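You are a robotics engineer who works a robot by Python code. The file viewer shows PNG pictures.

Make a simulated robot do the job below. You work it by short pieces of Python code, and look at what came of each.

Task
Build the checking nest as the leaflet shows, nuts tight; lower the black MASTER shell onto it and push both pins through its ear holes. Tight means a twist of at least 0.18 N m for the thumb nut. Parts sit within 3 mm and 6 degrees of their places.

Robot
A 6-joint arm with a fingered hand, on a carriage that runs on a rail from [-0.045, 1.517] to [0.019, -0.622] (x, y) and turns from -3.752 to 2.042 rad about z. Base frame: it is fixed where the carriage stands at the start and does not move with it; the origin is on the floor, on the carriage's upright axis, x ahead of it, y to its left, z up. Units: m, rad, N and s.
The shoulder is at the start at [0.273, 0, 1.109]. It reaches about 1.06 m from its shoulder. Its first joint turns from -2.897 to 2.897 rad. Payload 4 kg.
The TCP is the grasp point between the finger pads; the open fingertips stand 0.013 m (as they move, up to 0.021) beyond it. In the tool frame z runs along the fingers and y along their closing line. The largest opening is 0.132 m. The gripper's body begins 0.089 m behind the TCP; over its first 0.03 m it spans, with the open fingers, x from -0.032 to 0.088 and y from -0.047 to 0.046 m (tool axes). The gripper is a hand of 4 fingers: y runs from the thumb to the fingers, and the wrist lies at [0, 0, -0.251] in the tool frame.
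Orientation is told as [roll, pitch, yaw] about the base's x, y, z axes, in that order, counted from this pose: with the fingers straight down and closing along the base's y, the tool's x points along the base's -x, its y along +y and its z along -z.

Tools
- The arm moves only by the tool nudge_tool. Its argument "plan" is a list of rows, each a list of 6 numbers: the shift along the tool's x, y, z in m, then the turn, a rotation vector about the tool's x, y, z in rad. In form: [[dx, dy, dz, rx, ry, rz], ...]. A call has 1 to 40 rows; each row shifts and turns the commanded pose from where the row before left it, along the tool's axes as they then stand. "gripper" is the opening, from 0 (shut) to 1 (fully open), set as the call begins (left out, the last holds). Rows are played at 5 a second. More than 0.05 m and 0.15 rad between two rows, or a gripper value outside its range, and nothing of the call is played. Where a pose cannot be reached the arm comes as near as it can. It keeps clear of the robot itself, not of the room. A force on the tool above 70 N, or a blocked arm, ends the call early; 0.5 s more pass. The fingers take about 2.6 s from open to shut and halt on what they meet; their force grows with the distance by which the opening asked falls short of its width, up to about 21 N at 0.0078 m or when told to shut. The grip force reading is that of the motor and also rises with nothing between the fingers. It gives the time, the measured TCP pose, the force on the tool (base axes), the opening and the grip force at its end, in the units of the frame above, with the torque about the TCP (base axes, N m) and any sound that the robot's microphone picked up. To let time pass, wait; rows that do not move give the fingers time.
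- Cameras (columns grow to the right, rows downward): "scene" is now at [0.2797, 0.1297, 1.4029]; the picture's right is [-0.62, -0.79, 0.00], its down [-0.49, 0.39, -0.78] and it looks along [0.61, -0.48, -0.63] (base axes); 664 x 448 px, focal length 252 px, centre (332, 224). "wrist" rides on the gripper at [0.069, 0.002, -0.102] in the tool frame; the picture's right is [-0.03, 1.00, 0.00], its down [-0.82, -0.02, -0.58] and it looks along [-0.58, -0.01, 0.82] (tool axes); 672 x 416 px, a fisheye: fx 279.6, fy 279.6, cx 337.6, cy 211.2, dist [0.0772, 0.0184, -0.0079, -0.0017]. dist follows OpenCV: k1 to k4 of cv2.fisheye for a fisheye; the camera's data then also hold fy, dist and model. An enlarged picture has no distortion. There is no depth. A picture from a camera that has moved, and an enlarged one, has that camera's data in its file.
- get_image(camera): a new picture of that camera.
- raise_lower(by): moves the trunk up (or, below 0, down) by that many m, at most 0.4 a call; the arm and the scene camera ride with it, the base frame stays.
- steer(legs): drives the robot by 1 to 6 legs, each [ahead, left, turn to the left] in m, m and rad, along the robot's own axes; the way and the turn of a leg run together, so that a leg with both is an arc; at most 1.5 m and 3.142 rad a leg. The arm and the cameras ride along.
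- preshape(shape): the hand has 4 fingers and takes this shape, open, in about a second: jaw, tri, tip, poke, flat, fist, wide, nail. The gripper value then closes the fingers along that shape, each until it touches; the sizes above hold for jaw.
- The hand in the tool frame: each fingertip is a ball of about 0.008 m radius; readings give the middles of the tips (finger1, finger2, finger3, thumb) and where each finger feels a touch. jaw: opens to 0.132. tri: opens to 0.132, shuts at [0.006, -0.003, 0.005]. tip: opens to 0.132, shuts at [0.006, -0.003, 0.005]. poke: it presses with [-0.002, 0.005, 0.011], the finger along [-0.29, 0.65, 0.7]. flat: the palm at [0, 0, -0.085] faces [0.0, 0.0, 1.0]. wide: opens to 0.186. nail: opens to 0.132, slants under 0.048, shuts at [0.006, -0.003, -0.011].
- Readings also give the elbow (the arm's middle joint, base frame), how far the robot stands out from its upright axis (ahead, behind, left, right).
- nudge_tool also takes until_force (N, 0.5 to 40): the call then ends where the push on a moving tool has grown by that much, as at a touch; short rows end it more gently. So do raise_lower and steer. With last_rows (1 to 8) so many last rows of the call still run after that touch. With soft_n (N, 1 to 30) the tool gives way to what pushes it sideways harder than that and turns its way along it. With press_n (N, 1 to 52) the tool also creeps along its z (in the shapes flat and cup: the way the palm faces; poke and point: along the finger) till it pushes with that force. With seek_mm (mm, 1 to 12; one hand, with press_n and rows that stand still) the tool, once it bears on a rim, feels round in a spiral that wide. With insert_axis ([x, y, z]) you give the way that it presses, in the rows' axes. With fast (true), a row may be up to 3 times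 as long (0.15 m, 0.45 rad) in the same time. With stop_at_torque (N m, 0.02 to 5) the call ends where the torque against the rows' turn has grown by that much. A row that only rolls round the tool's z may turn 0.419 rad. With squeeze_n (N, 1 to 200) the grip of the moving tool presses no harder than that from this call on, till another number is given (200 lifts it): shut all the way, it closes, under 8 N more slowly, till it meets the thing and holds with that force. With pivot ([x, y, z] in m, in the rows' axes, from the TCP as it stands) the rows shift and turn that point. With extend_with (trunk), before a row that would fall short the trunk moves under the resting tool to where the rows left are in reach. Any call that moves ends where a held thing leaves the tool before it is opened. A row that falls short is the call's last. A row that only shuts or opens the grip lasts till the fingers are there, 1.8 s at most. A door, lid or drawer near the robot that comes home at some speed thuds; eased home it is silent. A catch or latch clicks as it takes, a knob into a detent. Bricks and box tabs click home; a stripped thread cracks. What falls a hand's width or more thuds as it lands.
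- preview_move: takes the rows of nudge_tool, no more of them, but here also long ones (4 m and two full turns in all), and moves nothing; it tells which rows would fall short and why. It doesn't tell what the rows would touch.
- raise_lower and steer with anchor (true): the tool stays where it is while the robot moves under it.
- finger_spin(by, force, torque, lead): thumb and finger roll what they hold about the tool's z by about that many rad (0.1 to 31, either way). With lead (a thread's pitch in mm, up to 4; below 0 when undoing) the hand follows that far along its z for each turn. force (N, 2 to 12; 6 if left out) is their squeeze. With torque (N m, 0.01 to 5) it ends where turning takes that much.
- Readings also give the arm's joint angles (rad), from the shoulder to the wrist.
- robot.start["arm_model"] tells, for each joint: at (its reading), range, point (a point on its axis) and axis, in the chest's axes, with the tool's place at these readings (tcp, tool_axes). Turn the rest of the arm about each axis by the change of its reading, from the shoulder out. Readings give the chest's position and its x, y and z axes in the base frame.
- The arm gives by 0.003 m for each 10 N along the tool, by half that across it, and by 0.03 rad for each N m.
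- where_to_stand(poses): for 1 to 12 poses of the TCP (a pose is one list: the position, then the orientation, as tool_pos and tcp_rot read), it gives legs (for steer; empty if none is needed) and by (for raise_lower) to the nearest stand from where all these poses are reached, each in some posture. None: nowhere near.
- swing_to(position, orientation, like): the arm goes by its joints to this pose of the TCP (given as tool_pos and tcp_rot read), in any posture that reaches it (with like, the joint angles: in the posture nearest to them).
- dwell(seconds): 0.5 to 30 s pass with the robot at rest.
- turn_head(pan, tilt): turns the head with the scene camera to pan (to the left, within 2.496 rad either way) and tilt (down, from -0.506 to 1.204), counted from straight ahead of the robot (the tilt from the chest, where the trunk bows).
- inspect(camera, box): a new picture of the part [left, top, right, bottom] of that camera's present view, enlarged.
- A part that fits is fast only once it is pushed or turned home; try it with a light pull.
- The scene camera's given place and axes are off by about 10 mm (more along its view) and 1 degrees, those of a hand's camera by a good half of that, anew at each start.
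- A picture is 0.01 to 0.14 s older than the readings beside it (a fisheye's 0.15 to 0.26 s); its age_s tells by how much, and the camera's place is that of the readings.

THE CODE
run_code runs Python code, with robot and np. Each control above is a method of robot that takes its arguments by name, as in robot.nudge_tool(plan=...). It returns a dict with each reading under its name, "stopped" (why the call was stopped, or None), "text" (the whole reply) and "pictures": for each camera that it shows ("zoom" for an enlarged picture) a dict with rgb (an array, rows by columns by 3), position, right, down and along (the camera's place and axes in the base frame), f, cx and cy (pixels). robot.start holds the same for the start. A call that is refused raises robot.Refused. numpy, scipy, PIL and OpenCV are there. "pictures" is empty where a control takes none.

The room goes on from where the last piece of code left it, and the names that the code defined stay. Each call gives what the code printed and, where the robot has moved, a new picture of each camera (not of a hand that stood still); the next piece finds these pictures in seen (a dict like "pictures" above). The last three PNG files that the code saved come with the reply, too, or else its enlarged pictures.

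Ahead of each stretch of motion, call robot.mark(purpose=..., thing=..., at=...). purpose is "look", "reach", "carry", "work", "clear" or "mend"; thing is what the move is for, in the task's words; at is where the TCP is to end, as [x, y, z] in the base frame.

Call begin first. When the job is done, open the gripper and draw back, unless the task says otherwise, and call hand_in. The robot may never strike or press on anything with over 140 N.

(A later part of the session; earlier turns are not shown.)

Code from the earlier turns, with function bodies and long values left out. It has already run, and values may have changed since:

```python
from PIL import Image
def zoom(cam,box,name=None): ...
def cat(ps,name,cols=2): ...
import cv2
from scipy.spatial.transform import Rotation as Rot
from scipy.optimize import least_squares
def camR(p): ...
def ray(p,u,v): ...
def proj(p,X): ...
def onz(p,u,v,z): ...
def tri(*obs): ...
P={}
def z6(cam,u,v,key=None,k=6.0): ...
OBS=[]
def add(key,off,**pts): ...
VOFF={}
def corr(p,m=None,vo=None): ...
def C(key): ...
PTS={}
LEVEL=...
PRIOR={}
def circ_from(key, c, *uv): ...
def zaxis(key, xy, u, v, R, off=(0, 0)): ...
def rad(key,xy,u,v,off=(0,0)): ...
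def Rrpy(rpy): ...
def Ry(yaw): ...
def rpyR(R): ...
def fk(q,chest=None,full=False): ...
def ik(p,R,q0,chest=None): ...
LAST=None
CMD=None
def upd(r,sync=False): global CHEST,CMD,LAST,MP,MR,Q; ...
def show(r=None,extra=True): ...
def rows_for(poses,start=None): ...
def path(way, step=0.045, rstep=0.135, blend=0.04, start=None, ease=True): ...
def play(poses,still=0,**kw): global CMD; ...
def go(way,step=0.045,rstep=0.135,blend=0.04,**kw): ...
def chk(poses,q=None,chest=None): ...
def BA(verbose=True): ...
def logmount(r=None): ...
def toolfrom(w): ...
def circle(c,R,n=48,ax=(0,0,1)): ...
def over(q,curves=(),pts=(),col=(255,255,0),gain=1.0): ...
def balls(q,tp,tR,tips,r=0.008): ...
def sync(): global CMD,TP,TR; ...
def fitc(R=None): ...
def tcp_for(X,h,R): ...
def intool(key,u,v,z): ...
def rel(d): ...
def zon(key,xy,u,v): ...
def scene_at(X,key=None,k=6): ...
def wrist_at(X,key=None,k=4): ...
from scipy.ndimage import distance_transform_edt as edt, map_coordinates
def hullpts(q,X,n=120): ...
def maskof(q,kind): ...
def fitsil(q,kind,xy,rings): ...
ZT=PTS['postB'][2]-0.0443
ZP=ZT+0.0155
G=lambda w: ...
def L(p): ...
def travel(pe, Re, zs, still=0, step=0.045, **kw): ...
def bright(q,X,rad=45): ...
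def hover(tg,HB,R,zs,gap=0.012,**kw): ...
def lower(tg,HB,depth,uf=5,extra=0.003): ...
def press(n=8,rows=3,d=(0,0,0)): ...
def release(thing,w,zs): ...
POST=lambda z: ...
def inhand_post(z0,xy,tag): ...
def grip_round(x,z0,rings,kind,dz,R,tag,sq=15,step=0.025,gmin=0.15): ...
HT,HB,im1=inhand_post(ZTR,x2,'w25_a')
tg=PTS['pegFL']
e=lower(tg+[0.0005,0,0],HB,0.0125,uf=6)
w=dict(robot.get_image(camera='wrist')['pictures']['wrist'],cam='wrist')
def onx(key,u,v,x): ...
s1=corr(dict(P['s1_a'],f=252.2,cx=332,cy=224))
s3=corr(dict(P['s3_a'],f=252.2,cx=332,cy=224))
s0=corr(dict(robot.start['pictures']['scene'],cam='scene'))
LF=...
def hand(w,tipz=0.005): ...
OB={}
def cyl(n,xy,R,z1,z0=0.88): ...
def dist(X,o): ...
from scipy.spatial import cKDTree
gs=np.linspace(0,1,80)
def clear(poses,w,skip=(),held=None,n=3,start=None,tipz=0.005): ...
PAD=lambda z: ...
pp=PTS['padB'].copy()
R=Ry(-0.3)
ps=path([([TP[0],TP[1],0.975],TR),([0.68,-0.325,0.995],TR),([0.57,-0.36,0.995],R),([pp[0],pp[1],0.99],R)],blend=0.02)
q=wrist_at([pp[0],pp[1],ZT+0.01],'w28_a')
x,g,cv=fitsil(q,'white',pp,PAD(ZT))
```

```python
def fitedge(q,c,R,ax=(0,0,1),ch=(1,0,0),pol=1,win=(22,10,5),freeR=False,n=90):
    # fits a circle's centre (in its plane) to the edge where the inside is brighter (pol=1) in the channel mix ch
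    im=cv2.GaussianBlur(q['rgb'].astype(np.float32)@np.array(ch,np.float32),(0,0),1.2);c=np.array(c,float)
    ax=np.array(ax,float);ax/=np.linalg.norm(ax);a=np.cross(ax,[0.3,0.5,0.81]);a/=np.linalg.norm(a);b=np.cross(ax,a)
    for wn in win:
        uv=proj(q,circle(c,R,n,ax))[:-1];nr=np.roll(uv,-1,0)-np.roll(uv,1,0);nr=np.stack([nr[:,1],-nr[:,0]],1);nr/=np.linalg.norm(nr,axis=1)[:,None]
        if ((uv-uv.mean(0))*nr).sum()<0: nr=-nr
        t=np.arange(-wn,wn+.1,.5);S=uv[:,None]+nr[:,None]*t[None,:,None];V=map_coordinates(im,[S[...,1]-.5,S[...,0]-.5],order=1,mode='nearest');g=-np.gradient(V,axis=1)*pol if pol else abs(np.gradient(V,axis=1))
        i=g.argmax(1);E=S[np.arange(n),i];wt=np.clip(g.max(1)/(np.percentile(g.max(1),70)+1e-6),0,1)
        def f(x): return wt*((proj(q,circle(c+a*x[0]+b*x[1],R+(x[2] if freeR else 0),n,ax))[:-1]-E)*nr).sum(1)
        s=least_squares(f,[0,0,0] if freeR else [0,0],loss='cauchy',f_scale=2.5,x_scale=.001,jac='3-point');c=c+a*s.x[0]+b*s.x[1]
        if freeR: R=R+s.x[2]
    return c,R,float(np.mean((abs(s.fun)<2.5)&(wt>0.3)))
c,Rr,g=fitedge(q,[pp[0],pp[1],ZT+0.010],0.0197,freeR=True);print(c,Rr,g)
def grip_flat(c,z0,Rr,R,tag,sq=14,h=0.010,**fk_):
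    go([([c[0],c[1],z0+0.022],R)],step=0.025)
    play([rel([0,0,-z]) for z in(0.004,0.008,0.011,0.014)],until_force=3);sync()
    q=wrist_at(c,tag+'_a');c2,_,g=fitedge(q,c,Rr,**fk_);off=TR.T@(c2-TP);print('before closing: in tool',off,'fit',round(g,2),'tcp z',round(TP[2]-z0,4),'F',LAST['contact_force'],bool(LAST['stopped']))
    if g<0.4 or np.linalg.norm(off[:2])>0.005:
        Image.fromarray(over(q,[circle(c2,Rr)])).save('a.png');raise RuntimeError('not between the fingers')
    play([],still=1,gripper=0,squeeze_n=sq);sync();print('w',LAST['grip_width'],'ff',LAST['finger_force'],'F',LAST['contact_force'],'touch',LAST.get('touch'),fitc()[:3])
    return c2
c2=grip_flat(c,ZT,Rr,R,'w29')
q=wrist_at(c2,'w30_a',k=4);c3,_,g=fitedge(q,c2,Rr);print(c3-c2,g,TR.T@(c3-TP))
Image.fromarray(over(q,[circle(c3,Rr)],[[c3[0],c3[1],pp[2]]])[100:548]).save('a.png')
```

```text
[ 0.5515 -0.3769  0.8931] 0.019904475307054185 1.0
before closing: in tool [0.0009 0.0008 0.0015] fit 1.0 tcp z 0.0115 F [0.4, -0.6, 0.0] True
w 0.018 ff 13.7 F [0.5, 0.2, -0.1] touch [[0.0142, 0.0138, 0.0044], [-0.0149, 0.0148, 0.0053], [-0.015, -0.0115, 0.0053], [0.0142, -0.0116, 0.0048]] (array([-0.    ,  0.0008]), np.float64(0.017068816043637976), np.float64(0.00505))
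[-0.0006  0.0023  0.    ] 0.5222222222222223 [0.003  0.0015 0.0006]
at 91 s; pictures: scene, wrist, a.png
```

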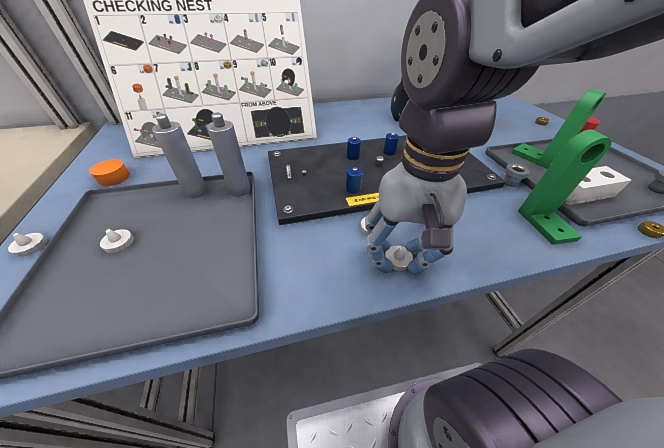

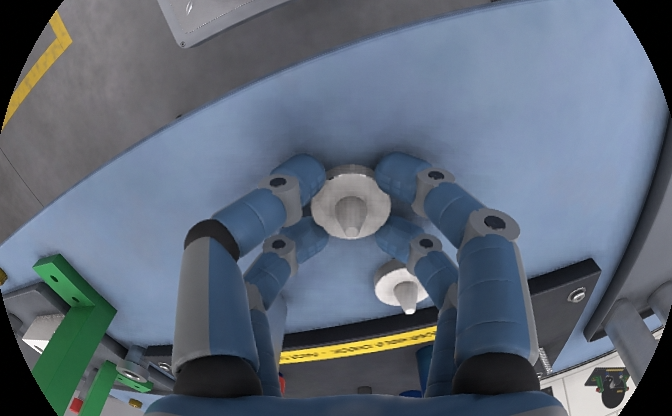

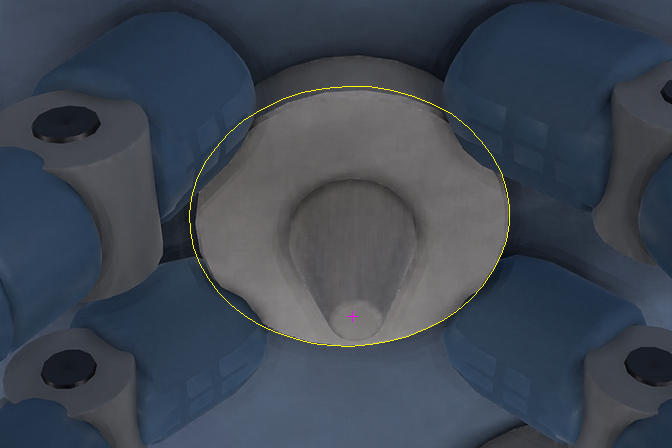

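```python
Xw=onz(q,355,420,pp[2]);HT=TR.T@(Xw-TP);HB=TR.T@(np.array([Xw[0],Xw[1],ZT])-TP);print(HT,HB)
HB[:2]=0.5*(HB[:2]+fitc()[0]+[0.001,0.001]);print(HB)
def PT(n): return np.array([*PTS[n][:2],ZP+0.0443])
tg=PT('pegBR');R=Ry(-0.3)
robot.mark(purpose='carry',thing='white pad 1',at=L(tcp_for(tg-[0,0,0.006],HB,R)))
del OB['padB'],OB['padB_c']
pe=tcp_for(tg+[0,0,0.012],HB,R)
ps=path([([TP[0],TP[1],0.97],R),([0.60,-0.385,1.02],R),([pe[0],pe[1],1.01],R),(pe,R)],blend=0.025);chk(ps);print(clear(ps,0.018,skip=('pegBR',),start=tuple(CMD)))
play(ps);sync();print('hover err',TP+TR@HB-tg,LAST['stopped'],LAST['grip_width'])
q=wrist_at(TP+TR@HT,'w31_a',k=2.5);q2=scene_at(tg,'s31_a')
cat([over(q,pts=[TP+TR@HT,PT('pegBL'),PT('pegFR'),PTS['center'],PTS['dowelR'],PTS['screwBR']])[100:548],over(q2,[circle(TP+TR@HB,0.02)],pts=[tg,PT('pegBL'),PTS['center']],gain=1.4)],'a.png')
```

```text
[ 0.0023  0.0017 -0.0164] [0.0025 0.0017 0.0106]
[0.0017 0.0018 0.0106]
n 11 worst 0.0 qmin [-0.0766 -0.4414  1.6362 -0.0039  1.0892 -1.4253] qmax [ 0.1589  0.234   2.4589  0.0001  1.3427 -1.1904]
[('padA', 0.018), ('padA_c', 0.027), ('pegBL', 0.04)]
hover err [-0.0021 -0.0002  0.0125] None 0.0171
at 94 s; pictures: scene, wrist, a.png
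```

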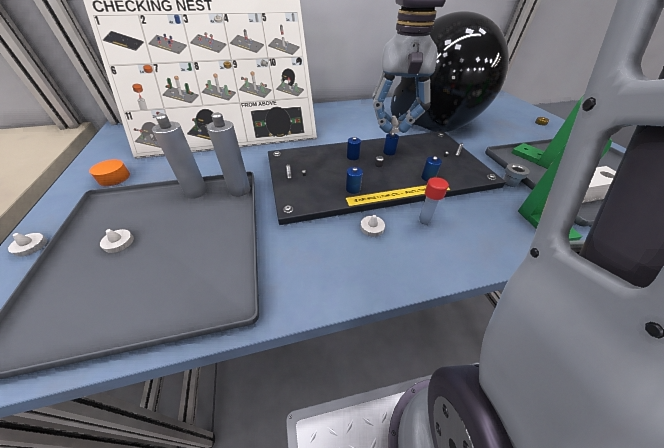

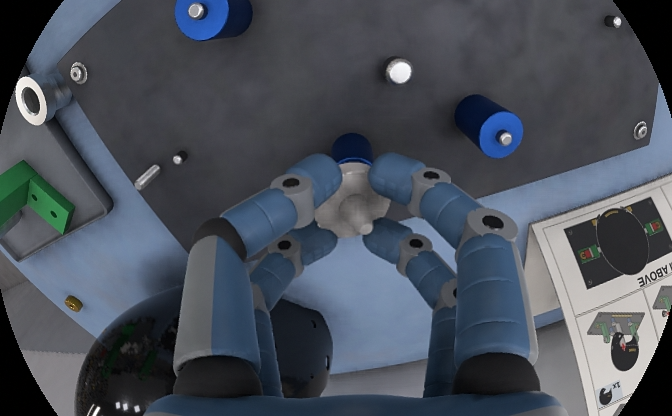

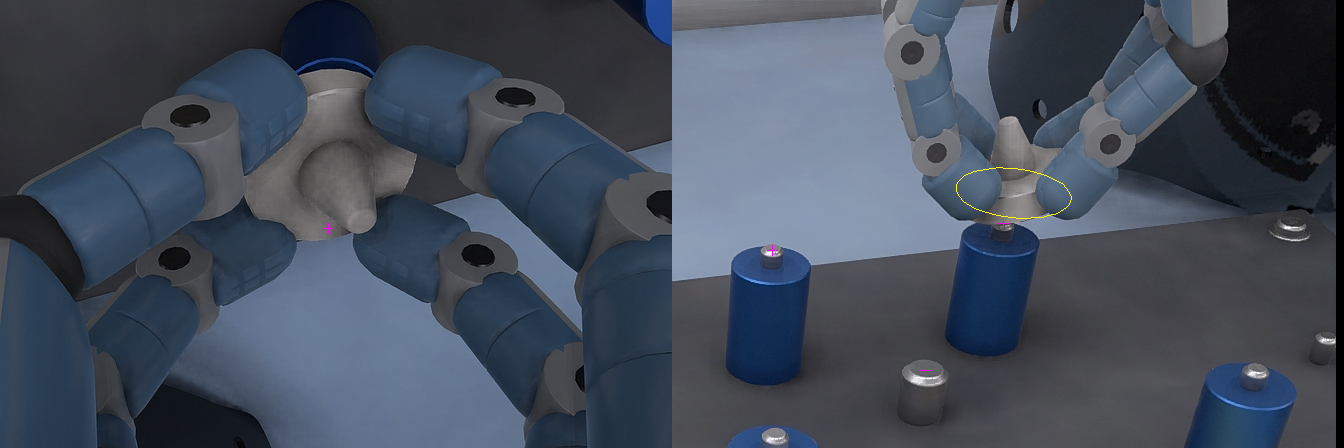

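```python
q=wrist_at(TP+TR@HT+[0,0,-0.012],'w31_b',k=6)
tip=tri((C('w31_a'),362,321),(C('s31_a'),1010-672,120));print(tip,TR.T@(tip[0]-TP),LAST['fingertips'],LAST.get('touch'))
im=C('s31_a')['rgb'][80:280,230:454]
cat([over(q,gain=1.5),np.clip(255*(cv2.resize(im,None,fx=3,fy=3,interpolation=cv2.INTER_CUBIC)/255.)**0.7,0,255).astype(np.uint8)],'a.png')
```

```text
(array([ 0.8284, -0.4636,  0.9812]), [0.0003, 0.0003]) [ 0.0032  0.008  -0.0152] [[0.0176, 0.0152, 0.0037], [-0.018, 0.0145, 0.0039], [-0.0181, -0.0143, 0.0038], [0.0192, -0.0116, 0.0026]] [[0.0149, 0.0153, 0.0122], [-0.0151, 0.0133, 0.0103], [-0.0145, -0.0099, 0.0051], [0.0169, -0.0086, 0.0041]]
at 94 s; pictures: a.png
```

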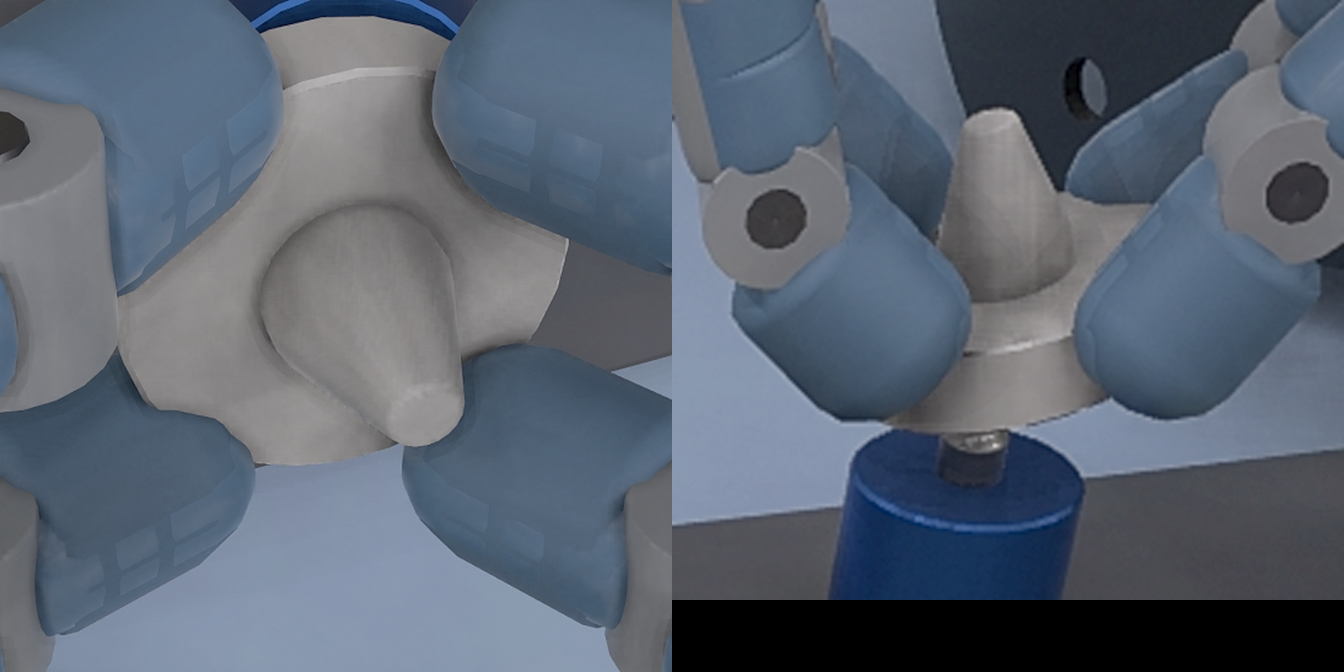

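```python
E=np.array([(290,90),(340,72),(400,68),(430,71),(568,240),(560,285),(533,338),(395,447),(320,463),(258,463),(150,400),(122,350),(120,305)],float)
def axv(a_,b_): v=np.array([a_,b_,1.]);return v/np.linalg.norm(v)
def cdist(q,cv,E):
    uv=proj(q,cv);return np.array([np.min(np.linalg.norm(uv-e_,axis=1)) for e_ in E])
Es=np.array([(975-672,354),(1020-672,351),(1075-672,336)])/3+[230,80];Eb=np.array([(900-672,423),(960-672,431),(1040-672,422),(1105-672,402)])/3+[230,80]
def f(x):
    a_=axv(x[3],x[4]);c=x[:3];t=c+a_*0.0172
    return np.concatenate([cdist(C('w31_b'),circle(c,0.0199,720,a_),E)/2,(proj(C('w31_b'),t)[0]-[426,414])/1.5,(proj(C('s31_a'),t)[0]-[338,120])/2,cdist(C('s31_a'),circle(c,0.0199,720,a_),Es)/2,cdist(C('s31_a'),circle(c-0.01*a_,0.0199,720,a_),Eb)/2])
s=least_squares(f,[*(tip[0]-[0,0.004,0.017]),0,0.25],x_scale=[.001]*3+[.02]*2,loss='soft_l1');a_=axv(*s.x[3:]);print(s.x,np.round(s.fun,1))
hb=TR.T@(s.x[:3]-0.010*a_-TP);ha=TR.T@a_;print('bottom centre in tool',hb,'axis in tool',ha,np.degrees(np.arccos(a_[2])))
rv=np.cross(a_,[0,0,1]);rv=rv/np.linalg.norm(rv)*np.arccos(a_[2]);R2=Rot.from_rotvec(rv).as_matrix()@TR
pe=tcp_for(tg+[0,0,0.004],hb,R2);print(TP+TR@hb-tg,pe-TP,ik(pe,R2,Q),clear([(pe,R2),(pe-[0,0,0.01],R2)],0.052,skip=('pegBR',)))
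```

```text
[ 0.828  -0.4683  0.9631  0.1022  0.2926] [ 0.3  1.1  0.3  0.4  1.3  0.2  0.4  0.3  1.8  1.3  2.3  0.1  1.1  0.3 -2.7 -1.7  1.5  0.4  0.5  0.8  2.2  1.6  1.   0.5]
bottom centre in tool [0.0022 0.0005 0.0125] axis in tool [-0.0063  0.2918 -0.9565] 17.2221661592157
[-0.0029 -0.0013  0.0107] [ 0.0017 -0.0022 -0.0073] (array([ 0.3093,  0.2287,  0.    ,  1.7303,  0.3193,  1.1936, -1.6897]), 1.3954534063018885e-09) [('pegBL', 0.031), ('center', 0.041), ('pegFR', 0.054)]
at 94 s; pictures: none, as the robot has not moved
```

```python
robot.mark(purpose='mend',thing='white pad 1',at=L(pe))
ps=path([(pe,R2)],ease=False,rstep=0.11);play(ps,squeeze_n=7);sync();print(TP+TR@hb-tg,TR@ha,LAST['grip_width'],LAST.get('touch'),LAST['stopped'])
q=wrist_at(TP+TR@hb+[0,0,0.012],'w32_a',k=6);q2=scene_at(tg,'s32_a')
cv=[circle(TP+TR@(hb+ha*0.01),0.0199,ax=TR@ha),circle(TP+TR@hb,0.0199,ax=TR@ha)]
cat([over(q,cv[:1],[TP+TR@(hb+ha*0.0272)],gain=1.4)[100:600],over(q2,cv,[tg,TP+TR@(hb+ha*0.0272)],gain=1.3)],'a.png')
```

```text
[ 0.0015 -0.0012  0.0048] [-0.007  -0.0017  1.    ] 0.0166 [[0.0142, 0.0147, 0.0127], [-0.0148, 0.0134, 0.011], [-0.0154, -0.0114, 0.005], [0.016, -0.0106, 0.0047]] None
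at 95 s; pictures: scene, wrist, a.png
```

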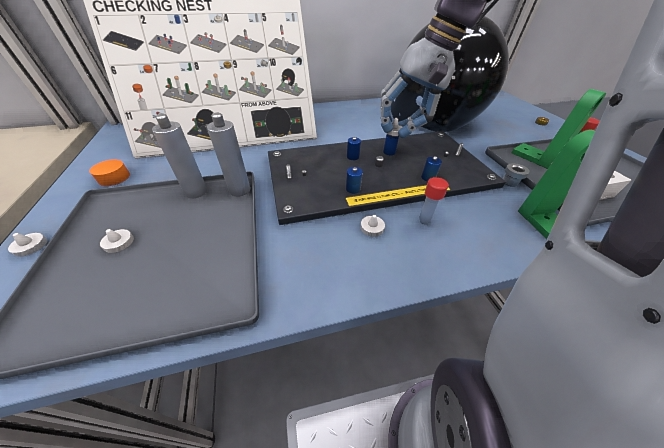

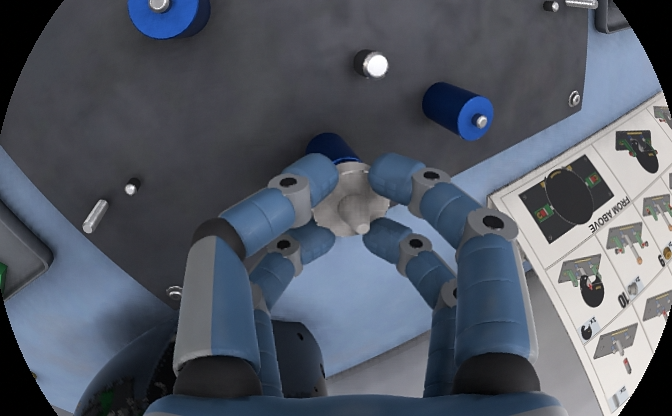

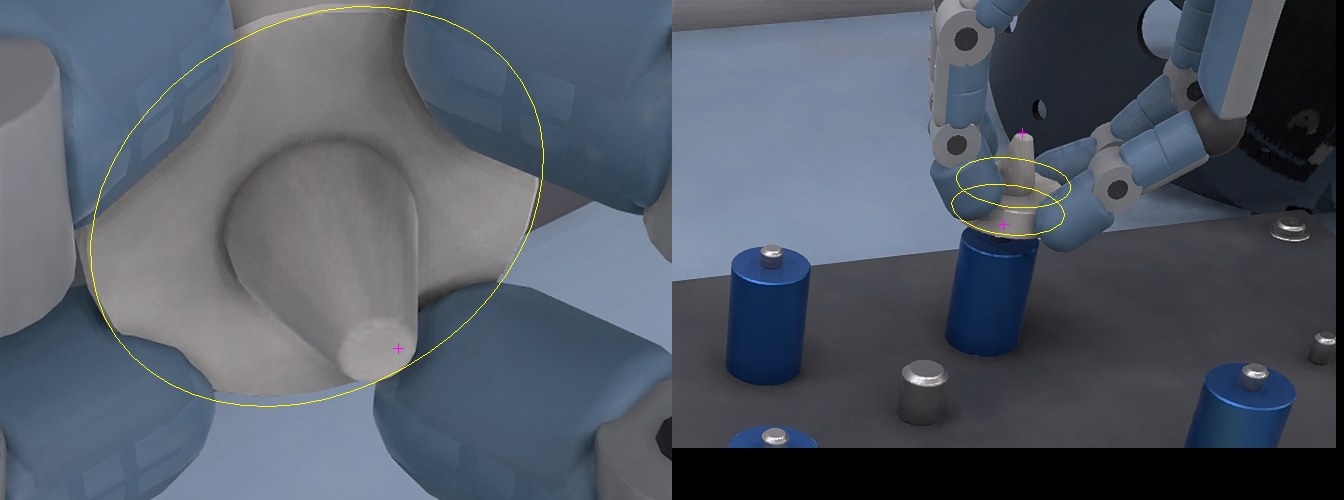

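```python
hb=hb+[0,-0.0005,0.001]
robot.mark(purpose='work',thing='white pad 1',at=L(TP-[0,0,0.01]))
e=lower(tg,hb,0.0058,uf=4,extra=0.003)
q2=scene_at(tg,'s33_a');cv=[circle(tg-[0,0,0.0058],0.0199),circle(tg+[0,0,0.0042],0.0199)]
def crop(im,c,h=110,k=3): return cv2.resize(im[max(0,c[1]-h):c[1]+h,max(0,c[0]-h):c[0]+h],None,fx=k,fy=k,interpolation=cv2.INTER_CUBIC)
Image.fromarray(over(q2,cv,[tg+[0,0,0.0214]],gain=1.3)[60:330,170:500]).resize((660,540)).save('a.png')
```

```text
lowered: foot vs peg top [-0.0003 -0.0017  0.0017] F [-0.1, 0.0, 1.3] T [-0.01, 0.0, -0.02] stop True []
at 96 s; pictures: scene, wrist, a.png
```

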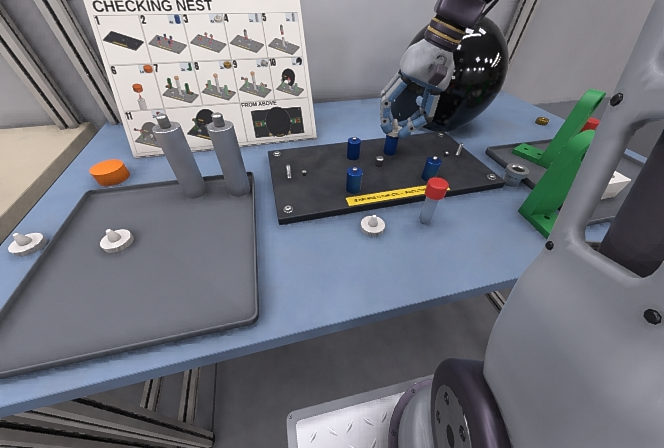

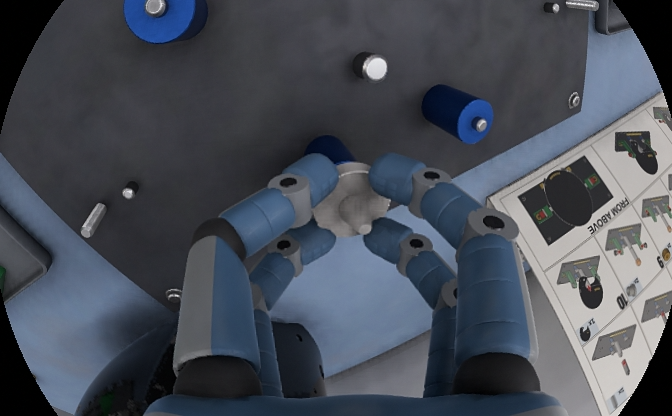

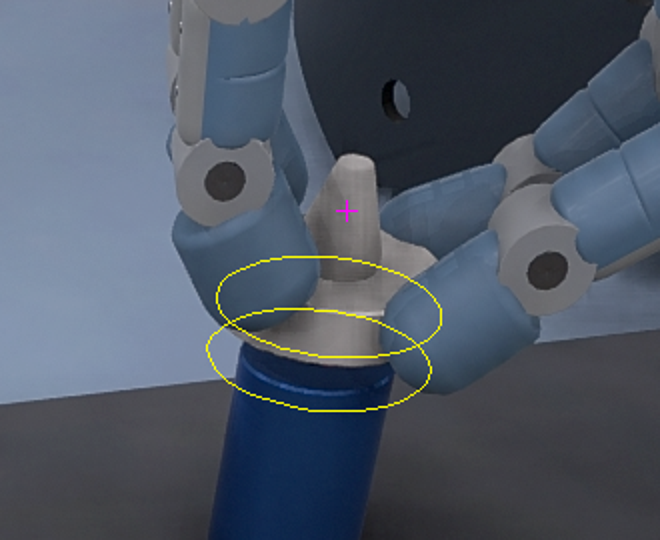

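```python
q=wrist_at(TP+TR@hb+[0,0,0.005],'w33_a',k=4)
q3=wrist_at(PT('pegBL'),'w33_b',k=6)
cat([over(q,[circle([*tg[:2],z],r) for z,r in POST(ZP)],gain=1.6),over(q3,[circle([*PTS['pegBL'][:2],z],r) for z,r in POST(ZP)],[PT('pegBL')],gain=1.3)],'a.png')
print(LAST['text'])
```

```text
clock: 96.0
tool_pos: [0.8296, -0.4755, 0.9569]
tcp_rot: [0.298, -0.011, -0.305]
contact_force: [-0.1, 0.0, 1.3]
torque: [-0.01, 0.0, -0.02]
grip_width: 0.017
finger_force: 7.1
shape: tri
fingertips: [[0.0176, 0.0152, 0.0037], [-0.018, 0.0145, 0.0039], [-0.0184, -0.0153, 0.0036], [0.0196, -0.0121, 0.0046]]
touch: [[0.0153, 0.0144, 0.0116], [-0.015, 0.0133, 0.0112], [-0.0155, -0.0107, 0.0045], [0.0165, -0.0102, 0.0049]]
joint angles: [0.304, 0.229, 0.0, 1.737, 0.325, 1.187, -1.698]
elbow: [0.4592, -0.436, 1.3021]
joints allow a turn about the tool's z of: [4.712, -1.222]
trunk travel left (down, up): [-0.215, 0.413]
robot x, y, heading: [0.0123, -0.3926, -0.002]
stands out: [0.859, 0.3, 2.145, 0.463]
chest position: [0.3317, -0.3943, 0.9005]
chest axes: [[1.0, -0.0043, 0.0], [0.0043, 1.0, 0.0], [0.0, 0.0, 1.0]]
head pan, tilt: [-0.202, 0.799]
stopped in row 3: the force on the tool changed by as much as was asked; the commanded pose now lies on the row's line, as far along as the tool got
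at 96 s; pictures: a.png
```

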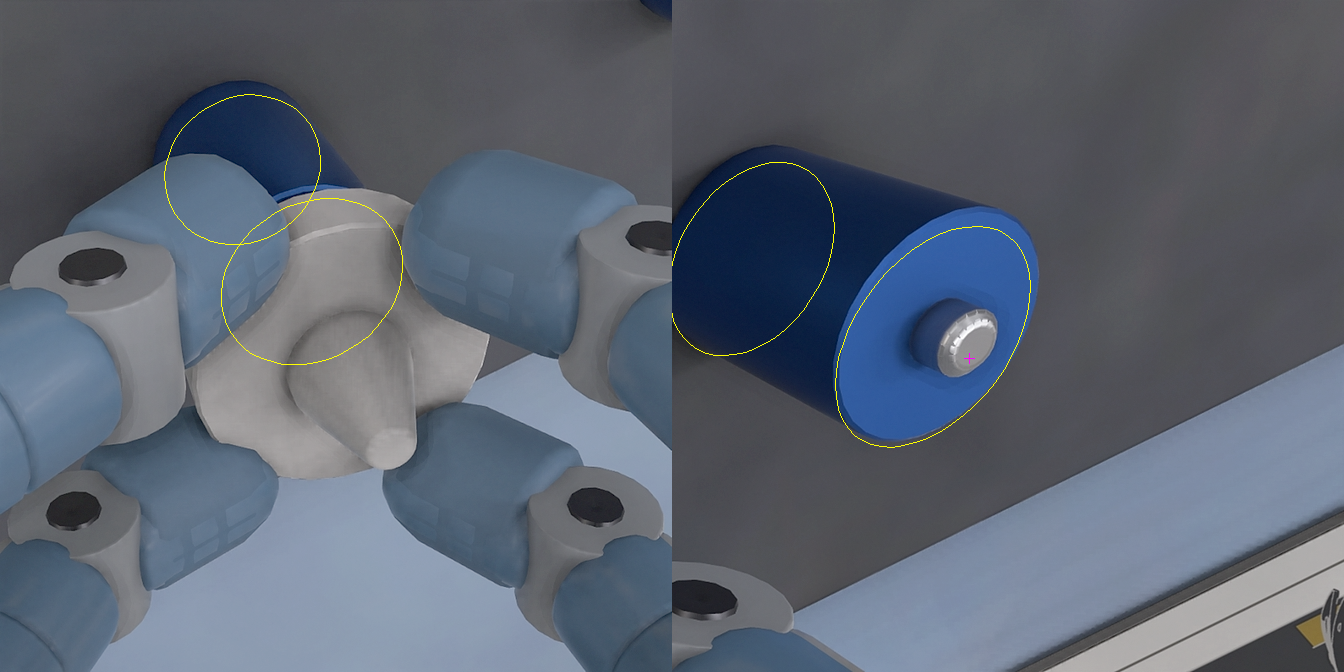

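```python
P['w33_c']=z6('wrist',370,68,k=6);P['w33_d']=z6('wrist',112,205,k=6);P['w33_e']=z6('wrist',575,100,k=6);P['w33_f']=z6('wrist',160,42,k=6)
ims=[]
for k,Xs in [('w33_c',[PTS['center']]),('w33_d',[PTS['dowelR'],PTS['studR']]),('w33_e',[PTS['screwBL']]),('w33_f',[PT('pegFR')]),('w23_b',[PTS['padC']]),('w23_c',[PTS['padD']])]:
    q=C(k);im=over(q,pts=Xs);c=proj(q,np.mean(Xs,0))[0].astype(int);x0=int(np.clip(c[0]-200,0,272));y0=int(np.clip(c[1]-200,0,272));ims.append(im[y0:y0+400,x0:x0+400]);print(k,(x0,y0),proj(q,Xs).round(0))
cat(ims,'a.png',3)
```

```text
w33_c (172, 195) [[372. 395.]]
w33_d (185, 181) [[502. 305.]
 [255. 466.]]
w33_e (70, 182) [[270. 383.]]
w33_f (162, 13) [[363. 213.]]
w23_b (113, 164) [[314. 364.]]
w23_c (158, 229) [[358. 429.]]
at 96 s; pictures: a.png
```

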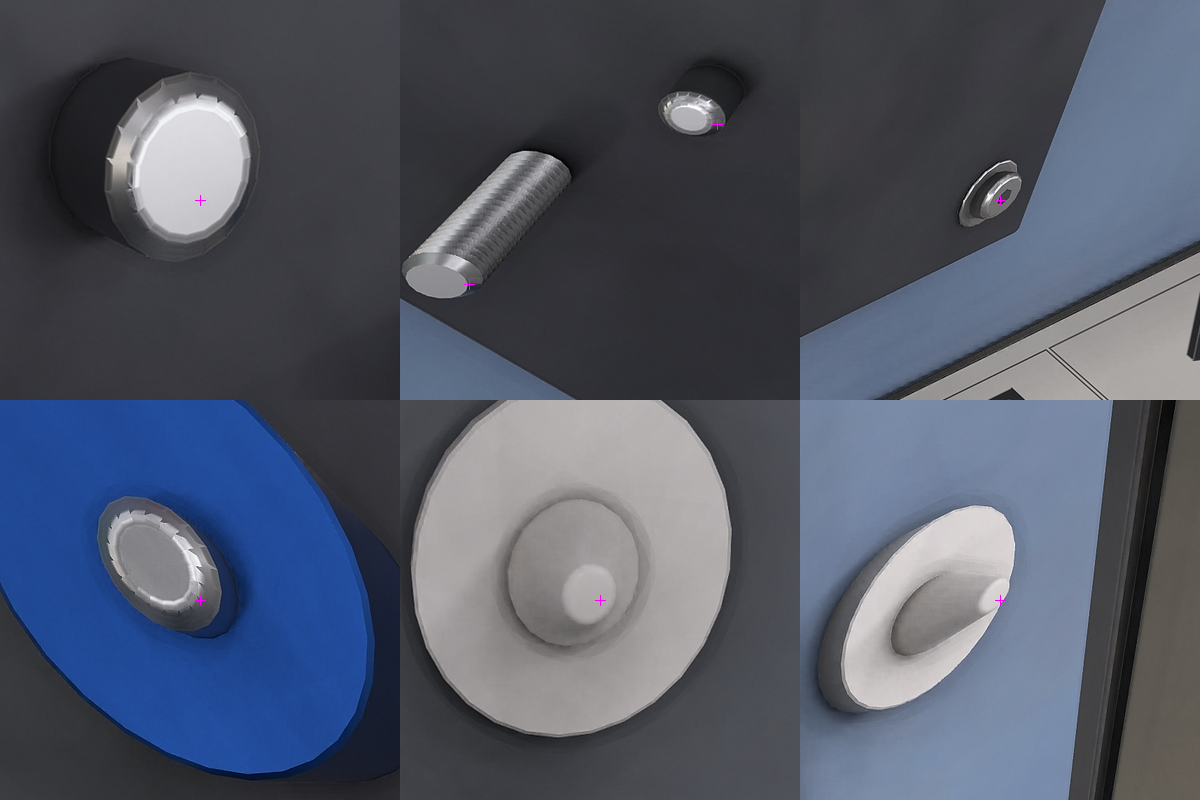

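```python
add('w33_c',(0-172,0-195),center=(191,174));add('w33_d',(400-185,0-181),dowelR=(687,119),studR=(436,281));add('w33_e',(800-70,0-182),screwBL=(1006,196))
add('w33_f',(0-162,400-13),topFR=(154,561));add('w23_b',(400-113,400-164),padC=(589,594));add('w23_c',(800-158,400-229),padD=(993,596))
add('w33_b',(672,0),topBL=(974,345));add('s31_a',(672,0),topBL=(771,249),topFL=(775,436),topFR=(1255,370),center=(925,368))
add('w28_a',(0,-100),padB=(337,292))
PTS['topFR']=PT('pegFR');PTS['topBL']=PT('pegBL');PTS['topFL']=PT('pegFL')
OBS[:]=[o for o in OBS if o[2]!='topFL'];LEVEL.append(['topFR','topBL'])
PRIOR['pegBL']=(np.array([0.827,-0.382,0.9110]),np.array([1,1,0.002]))
src_sig=[.0003,.0003,.0003,.0006,.0006,.0006]
BA(False)
for v in VOFF: print(v,VOFF[v]*1000)
for n in['pegBL','topBL','pegFR','topFR','pegBR','center','postB','padA','padC','padD']: print(n,PTS[n])
```

```text
rms 0.8052767153192089 [(1.7, 's0_d', 'screwFL'), (1.8, 's0_a', 'padD'), (2.1, 's0_c', 'colA'), (2.3, 's3_b', 'screwBR'), (2.4, 'w0_a', 'pin1')]
{'scene': array([ 0.0016, -0.0024, -0.0021,  0.008 ,  0.0194,  0.0025]), 'wrist': array([-0.0041, -0.0071, -0.0094, -0.0136, -0.0052, -0.0094])}
s0 [-0.155   0.1354 -0.1155 -0.3111  0.2563  0.2202]
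s1 [ 0.2491 -0.0851  0.0578 -0.0418 -0.2814 -0.1873]
w0 [-0.2    -0.2221 -0.0629 -0.7015  0.2239 -0.6877]
w1 [-0.0868  0.1851  0.045   0.3895  0.1517  0.3519]
w2 [ 0.0535 -0.6822 -0.0329 -0.806  -0.026   0.2203]
s3 [ 0.1872 -0.0745  0.0339  0.2688 -0.0319 -0.0737]
w3 [ 0.2186  1.0074  0.1892  0.2088 -0.6784  0.3502]
s10 [ 0.0532 -0.0252  0.0334 -0.0271 -0.1314 -0.0409]
s5 [-0.187   0.174  -0.0301  0.2004  0.244   0.1268]
w10 [-1.105   0.1446  0.075  -0.0205  0.5168 -0.6285]
w6 [ 0.0999 -0.7875  0.5158 -0.3318 -0.0449  0.0258]
w8 [ 0.174   0.1525 -0.2603  0.2076 -0.0742  0.0976]
s31 [-0.0774 -0.0416 -0.0021 -0.0564  0.1036 -0.1102]
w23 [ 0.2204  0.121   0.3805  0.2531 -0.2013 -0.0243]
w28 [-0.2673 -0.3703 -0.0845 -0.1787  0.1697 -0.1174]
w33 [ 0.2878  0.313  -1.0195 -0.1622  0.0506  0.3215]
pegBL [ 0.826  -0.3832  0.9078]
topBL [ 0.8261 -0.3827  0.9396]
pegFR [ 0.7189 -0.509   0.9078]
topFR [ 0.7189 -0.509   0.9395]
pegBR [ 0.8288 -0.4703  0.9078]
center [ 0.784  -0.4281  0.9119]
postB [ 0.5272 -0.2828  0.9238]
padA [ 0.6242 -0.3602  0.9067]
padC [0.6725 0.0377 0.9108]
padD [0.6972 0.17   0.9066]
at 96 s; pictures: none, as the robot has not moved
```

```python
ZT=PTS['postB'][2]-0.0443;ZP=PTS['topBL'][2]-0.0443;ZTR=PTS['postD'][2]-0.0443;print(ZT,ZP,ZTR)
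tg=PT('pegBR')
E=np.array([(295,238),(330,226),(380,222),(400,225),(489,335),(484,365),(468,398),(340,474),(300,477),(276,474),(215,438),(200,410),(197,372)],float)
Es=np.array([(315,313),(350,316),(384,315)])/2+[170,60];Eb=np.array([(240,337),(290,358),(340,365),(384,366)])/2+[170,60]
def f(x):
    a_=axv(x[3],x[4]);c=x[:3];t=c+a_*0.0172
    return np.concatenate([cdist(C('w33_a'),circle(c,0.0199,720,a_),E)/2,(proj(C('w33_a'),t)[0]-[391,449])/1.5,(proj(C('s33_a'),t)[0]-[347.5,140])/1,cdist(C('s33_a'),circle(c,0.0199,720,a_),Es)/1,cdist(C('s33_a'),circle(c-0.01*a_,0.0199,720,a_),Eb)/1])
s=least_squares(f,[*(tg+[0,0,0.011]),0,0.0],x_scale=[.001]*3+[.02]*2,loss='soft_l1');a_=axv(*s.x[3:]);print(s.x,np.round(s.fun,1))
foot=s.x[:3]-0.01*a_;print('foot - peg top',foot-tg)
print(proj(C('w33_a'),circle([*tg[:2],ZP+0.0385],0.0136,360))[:,1].min(),proj(C('w33_a'),circle([*tg[:2],ZP],0.0136,360))[:,1].min())
```

```text
0.8794844404267225 0.89525028084253 0.8837606272561135
[ 0.8313 -0.4705  0.9502  0.0025 -0.0475] [ 0.7  0.5  0.3  0.8  1.8  0.5  0.3  0.9  0.4  0.1  0.2  0.5  1.9 -0.7 -2.1 -0.2  2.6  2.7  2.   1.6  1.8  1.   1.2  0.4]
foot - peg top [0.0024 0.0002 0.0007]
190.42680152732325 85.50796348132809
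at 96 s; pictures: none, as the robot has not moved
```

```python
hb=TR.T@(foot+[0.0005,0,-0.0005]-TP)
robot.mark(purpose='mend',thing='white pad 1',at=L(TP+[-0.003,0,-0.006]))
play([rel([-0.003,0,0.0015])]);sync();print(TP+TR@hb-tg)
e=lower(tg,hb,0.0058,uf=4,extra=0.003)
q2=scene_at(tg,'s34_a');cv=[circle(tg-[0,0,0.0058],0.0199),circle(tg+[0,0,0.0042],0.0199)]
Image.fromarray(over(q2,cv,[tg+[0,0,0.0214]],gain=1.3)[60:330,170:500]).resize((660,540)).save('a.png')
```

```text
[0.0003 0.001  0.0014]
lowered: foot vs peg top [-0.0009  0.0008 -0.0062] F [0.1, -0.5, 1.8] T [0.0, 0.02, -0.01] stop True []
at 98 s; pictures: scene, wrist, a.png
```

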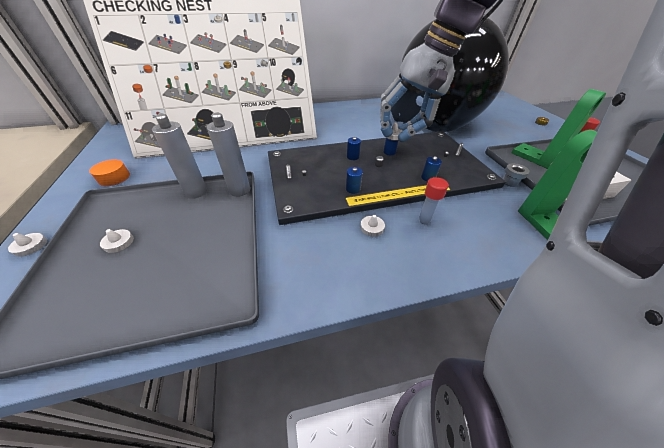

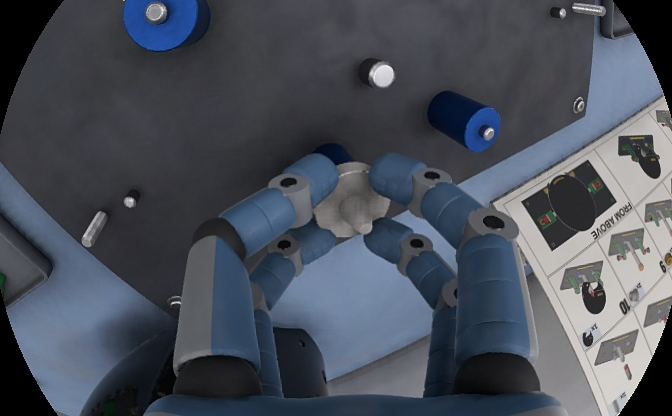

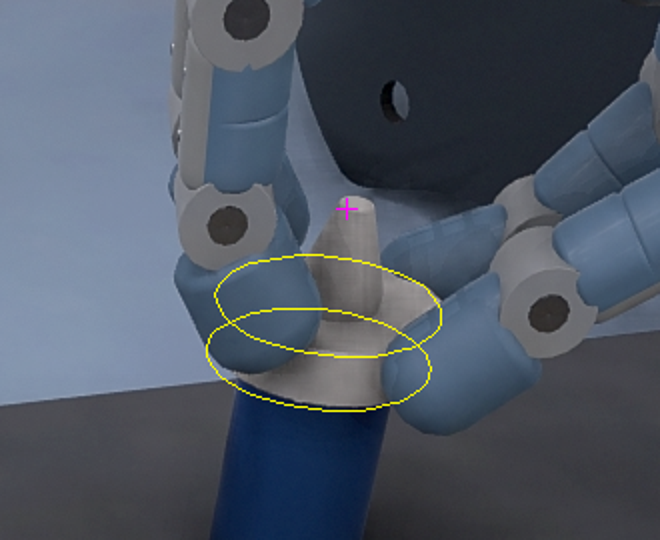

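```python
release('white pad 1',0.052,1.0)
for k in list(OB):
    if OB[k][0]=='c': o=OB[k];OB[k]=('c',o[1],o[2],o[3],o[4]-0.002)
def padon(n): cyl(n+'_pad',PTS[n],0.02,ZP+0.05);cyl(n+'_cone',PTS[n],0.008,ZP+0.067)
padon('pegBR')
pp=PTS['padA'].copy();R=Ry(-1.3);print(clear([(np.array([*pp[:2],ZT+0.013]),R)],0.052,skip=('padA',)))
robot.mark(purpose='reach',thing='white pad 2',at=L([pp[0],pp[1],ZT+0.013]))
ps=path([(TP+[0,-0.004,0.05],TR),([0.74,-0.41,1.02],Ry(-0.8)),([pp[0],pp[1],1.0],R),([pp[0],pp[1],ZT+0.06],R)],blend=0.025);chk(ps);print(clear(ps,0.052,skip=('padA','pegBR'),start=tuple(CMD)))
play(ps);sync()
q=wrist_at([pp[0],pp[1],ZT+0.01],'w35_a');c,Rr,g=fitedge(q,[pp[0],pp[1],ZT+0.010],0.0199,freeR=True);print(c-pp,Rr,g)
assert g>0.6 and np.linalg.norm((c-pp)[:2])<0.005
def grip_flat(c,z0,Rr,R,tag,sq=6,**fk_):
    go([([c[0],c[1],z0+0.024],R)],step=0.025)
    play([rel([0,0,-z]) for z in(0.004,0.008,0.011,0.014)],until_force=3);sync()
    q=wrist_at(c,tag+'_a');c2,_,g=fitedge(q,c,Rr,**fk_);off=TR.T@(c2-TP);print('before closing: in tool',off,'fit',round(g,2),'tcp z',round(TP[2]-z0,4),'F',LAST['contact_force'],bool(LAST['stopped']))
    if g<0.4 or np.linalg.norm(off[:2])>0.005:
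        Image.fromarray(over(q,[circle(c2,Rr)])).save('a.png');raise RuntimeError('not between the fingers')
    play([],still=4,gripper=0,squeeze_n=sq,press_n=3);sync();print('w',LAST['grip_width'],'ff',LAST['finger_force'],'F',LAST['contact_force'],'touch',LAST.get('touch'),fitc()[:3],'tcp z',round(TP[2]-z0,4))
    return c2
c2=grip_flat(c,ZT,0.0199,R,'w36')
q=wrist_at(c2,'w37_a',k=5);q2=scene_at(tg,'s37_a')
cat([over(q,[circle(c2,0.0199)],[[c2[0],c2[1],pp[2]]],gain=1.3)[150:598],over(q2,cv,[tg+[0,0,0.0214]],gain=1.3)],'a.png')
```

```text
[('pegFL', 0.008), ('pin1', 0.042), ('center', 0.103)]
n 11 worst 0.0 qmin [-0.1117 -0.2538  1.7013  0.0001  1.11   -1.6905] qmax [ 0.3177  0.2087  2.2674  0.319   1.3135 -0.1548]
[('pegFL', 0.019), ('pegBL', 0.034), ('center', 0.042)]
[ 0.0004  0.003  -0.0172] 0.019555045941087687 1.0
before closing: in tool [0.0007 0.0009 0.0146] fit 0.96 tcp z 0.0246 F [-3.6, 0.9, 1.9] True
w 0.0 ff 6.3 F [-0.7, 0.1, 2.8] touch None (array([0.    , 0.0015]), np.float64(0.010955196302966343), np.float64(0.00475)) tcp z 0.0249
at 107 s; pictures: scene, wrist, a.png
```

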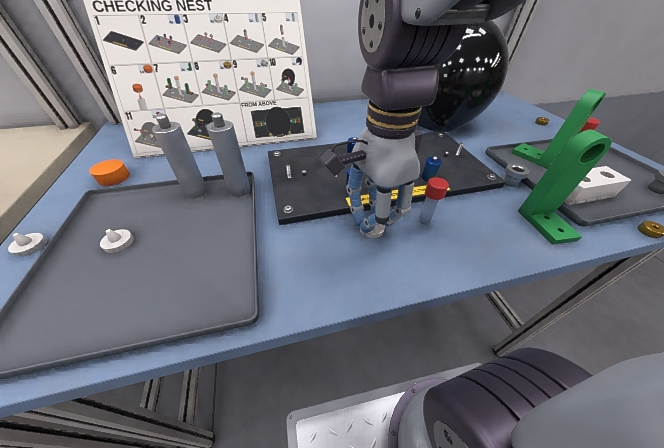

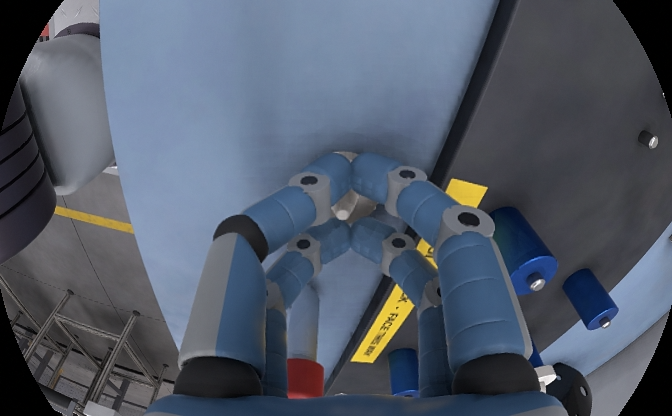

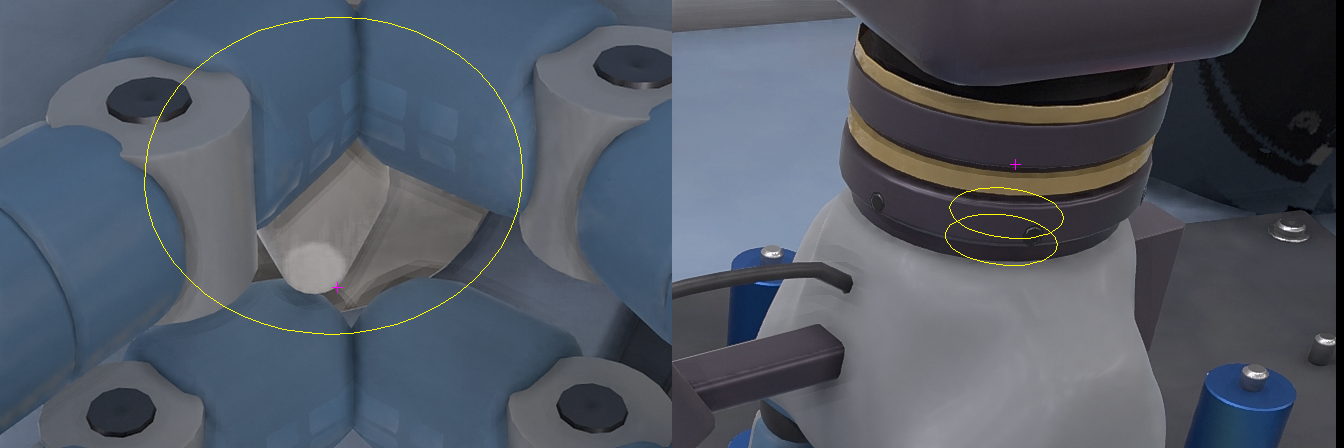

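```python
PC=np.mean([PTS[n] for n in('screwFL','screwFR','screwBL','screwBR')],0);ey=(PTS['screwFL']+PTS['screwBL']-PTS['screwFR']-PTS['screwBR']);ey[2]=0;ey/=np.linalg.norm(ey);ex=np.cross(ey,[0,0,1]);PYAW=np.arctan2(ex[1],ex[0]);print(PC,ex,PYAW)
OB['plate']=('b',np.array([PC[0],PC[1],(ZT+ZP)/2]),np.stack([ex,ey,[0,0,1]],1),np.array([0.115,0.225,(ZP-ZT)/2]))
_d=dist
def dist(X,o):
    if o[0]=='b':
        d=abs((X-o[1])@o[2])-o[3];return np.linalg.norm(np.maximum(d,0),axis=1)+np.minimum(d.max(1),0)
    return _d(X,o)
Xw=onz(q,314,268+150,pp[2]);print(Xw,c2)
R=Ry(0.03);c=np.array([Xw[0],Xw[1],ZT+0.01])
print(clear([(np.array([*c[:2],ZT+0.013]),R)],0.046,skip=('padA',)))
robot.mark(purpose='mend',thing='white pad 2',at=L([c[0],c[1],ZT+0.013]))
ps=path([(TP+[0,0,0.02],TR),([c[0],c[1],ZT+0.045],R)],blend=0.01);print(clear(ps[1:],0.046,skip=('padA',)))
play(ps,gripper=G(0.046));sync()
q=wrist_at(c,'w38_a');c,Rr,g=fitedge(q,c,0.0198,freeR=True);print(c,Rr,g,TP)
Image.fromarray(over(q,[circle(c,Rr)],[[c[0],c[1],pp[2]]])[150:598]).save('a.png')
```

```text
[ 0.7835 -0.4284  0.899 ] [ 0.9996  0.0292 -0.    ] 0.029225215154619254
[ 0.6211 -0.3583  0.9067] [ 0.6238 -0.36    0.8895]
[('pin1', 0.014), ('plate', 0.017), ('pegFL', 0.057)]
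[('pin1', 0.01), ('pegFL', 0.016), ('plate', 0.016)]
[ 0.6198 -0.3588  0.8895] 0.0198819978323668 0.9777777777777777 [ 0.6203 -0.3589  0.9236]
at 110 s; pictures: scene, wrist, a.png
```

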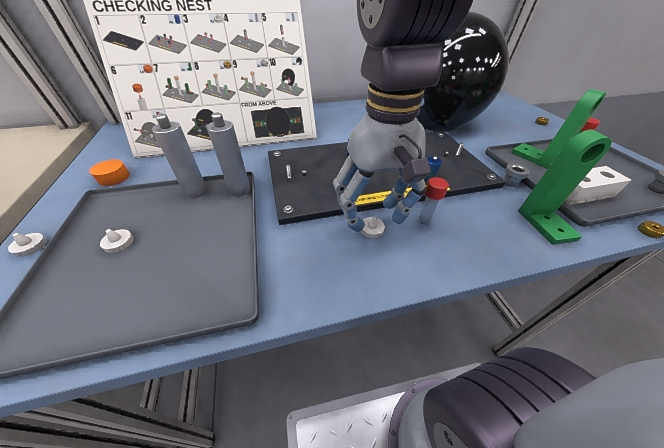

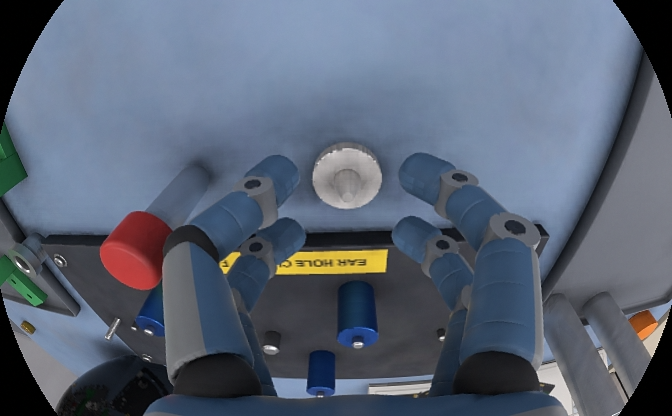

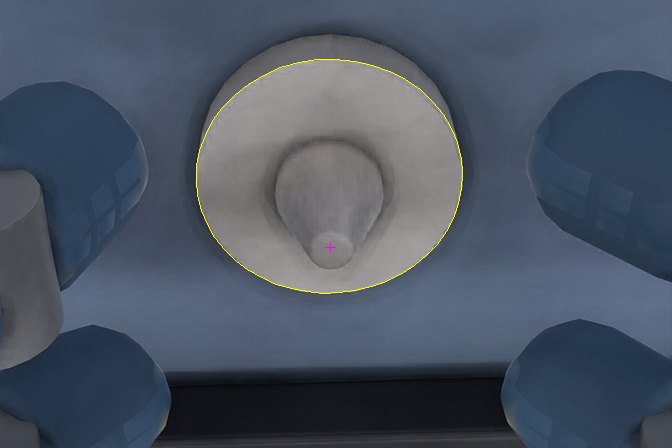

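```python
def grip_flat(c,z0,Rr,R,tag,sq=6,**fk_):
    go([([c[0],c[1],z0+0.025],R)],step=0.025)
    play([rel([0,0,-z]) for z in(0.004,0.008,0.012,0.015)],until_force=3);sync()
    q=wrist_at(c,tag+'_a');c2,_,g=fitedge(q,c,Rr,**fk_);off=TR.T@(c2-TP);print('before closing: in tool',off,'fit',round(g,2),'tcp z',round(TP[2]-z0,4),'F',LAST['contact_force'],bool(LAST['stopped']))
    if g<0.4 or np.linalg.norm(off[:2])>0.005 or TP[2]-z0>0.0175:
        Image.fromarray(over(q,[circle(c2,Rr)])).save('a.png');raise RuntimeError('not between the fingers')
    play([],still=4,gripper=0,squeeze_n=sq,press_n=3);sync();print('w',LAST['grip_width'],'ff',LAST['finger_force'],'F',LAST['contact_force'],'touch',LAST.get('touch'),fitc()[:3],'tcp z',round(TP[2]-z0,4))
    return c2
robot.mark(purpose='reach',thing='white pad 2',at=L([c[0],c[1],ZT+0.013]))
c2=grip_flat(c,ZT,0.0199,R,'w39')
q=wrist_at(c2,'w40_a',k=5)
Image.fromarray(over(q,[circle(c2,0.0199)],[[c2[0],c2[1],pp[2]]],gain=1.3)[150:598]).save('a.png')
```

```text
before closing: in tool [ 0.0018 -0.0016  0.0051] fit 0.87 tcp z 0.0151 F [-0.2, 0.3, 0.8] True
w 0.0196 ff 6.1 F [-1.6, 0.4, 2.3] touch [[0.0138, 0.0141, 0.0058], [-0.0154, 0.0145, 0.0062], [-0.0145, -0.0145, 0.0058], [0.0148, -0.0136, 0.0063]] (array([-0.0006, -0.0001]), np.float64(0.01735242702094189), np.float64(0.004875)) tcp z 0.0153
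at 115 s; pictures: scene, wrist, a.png
```

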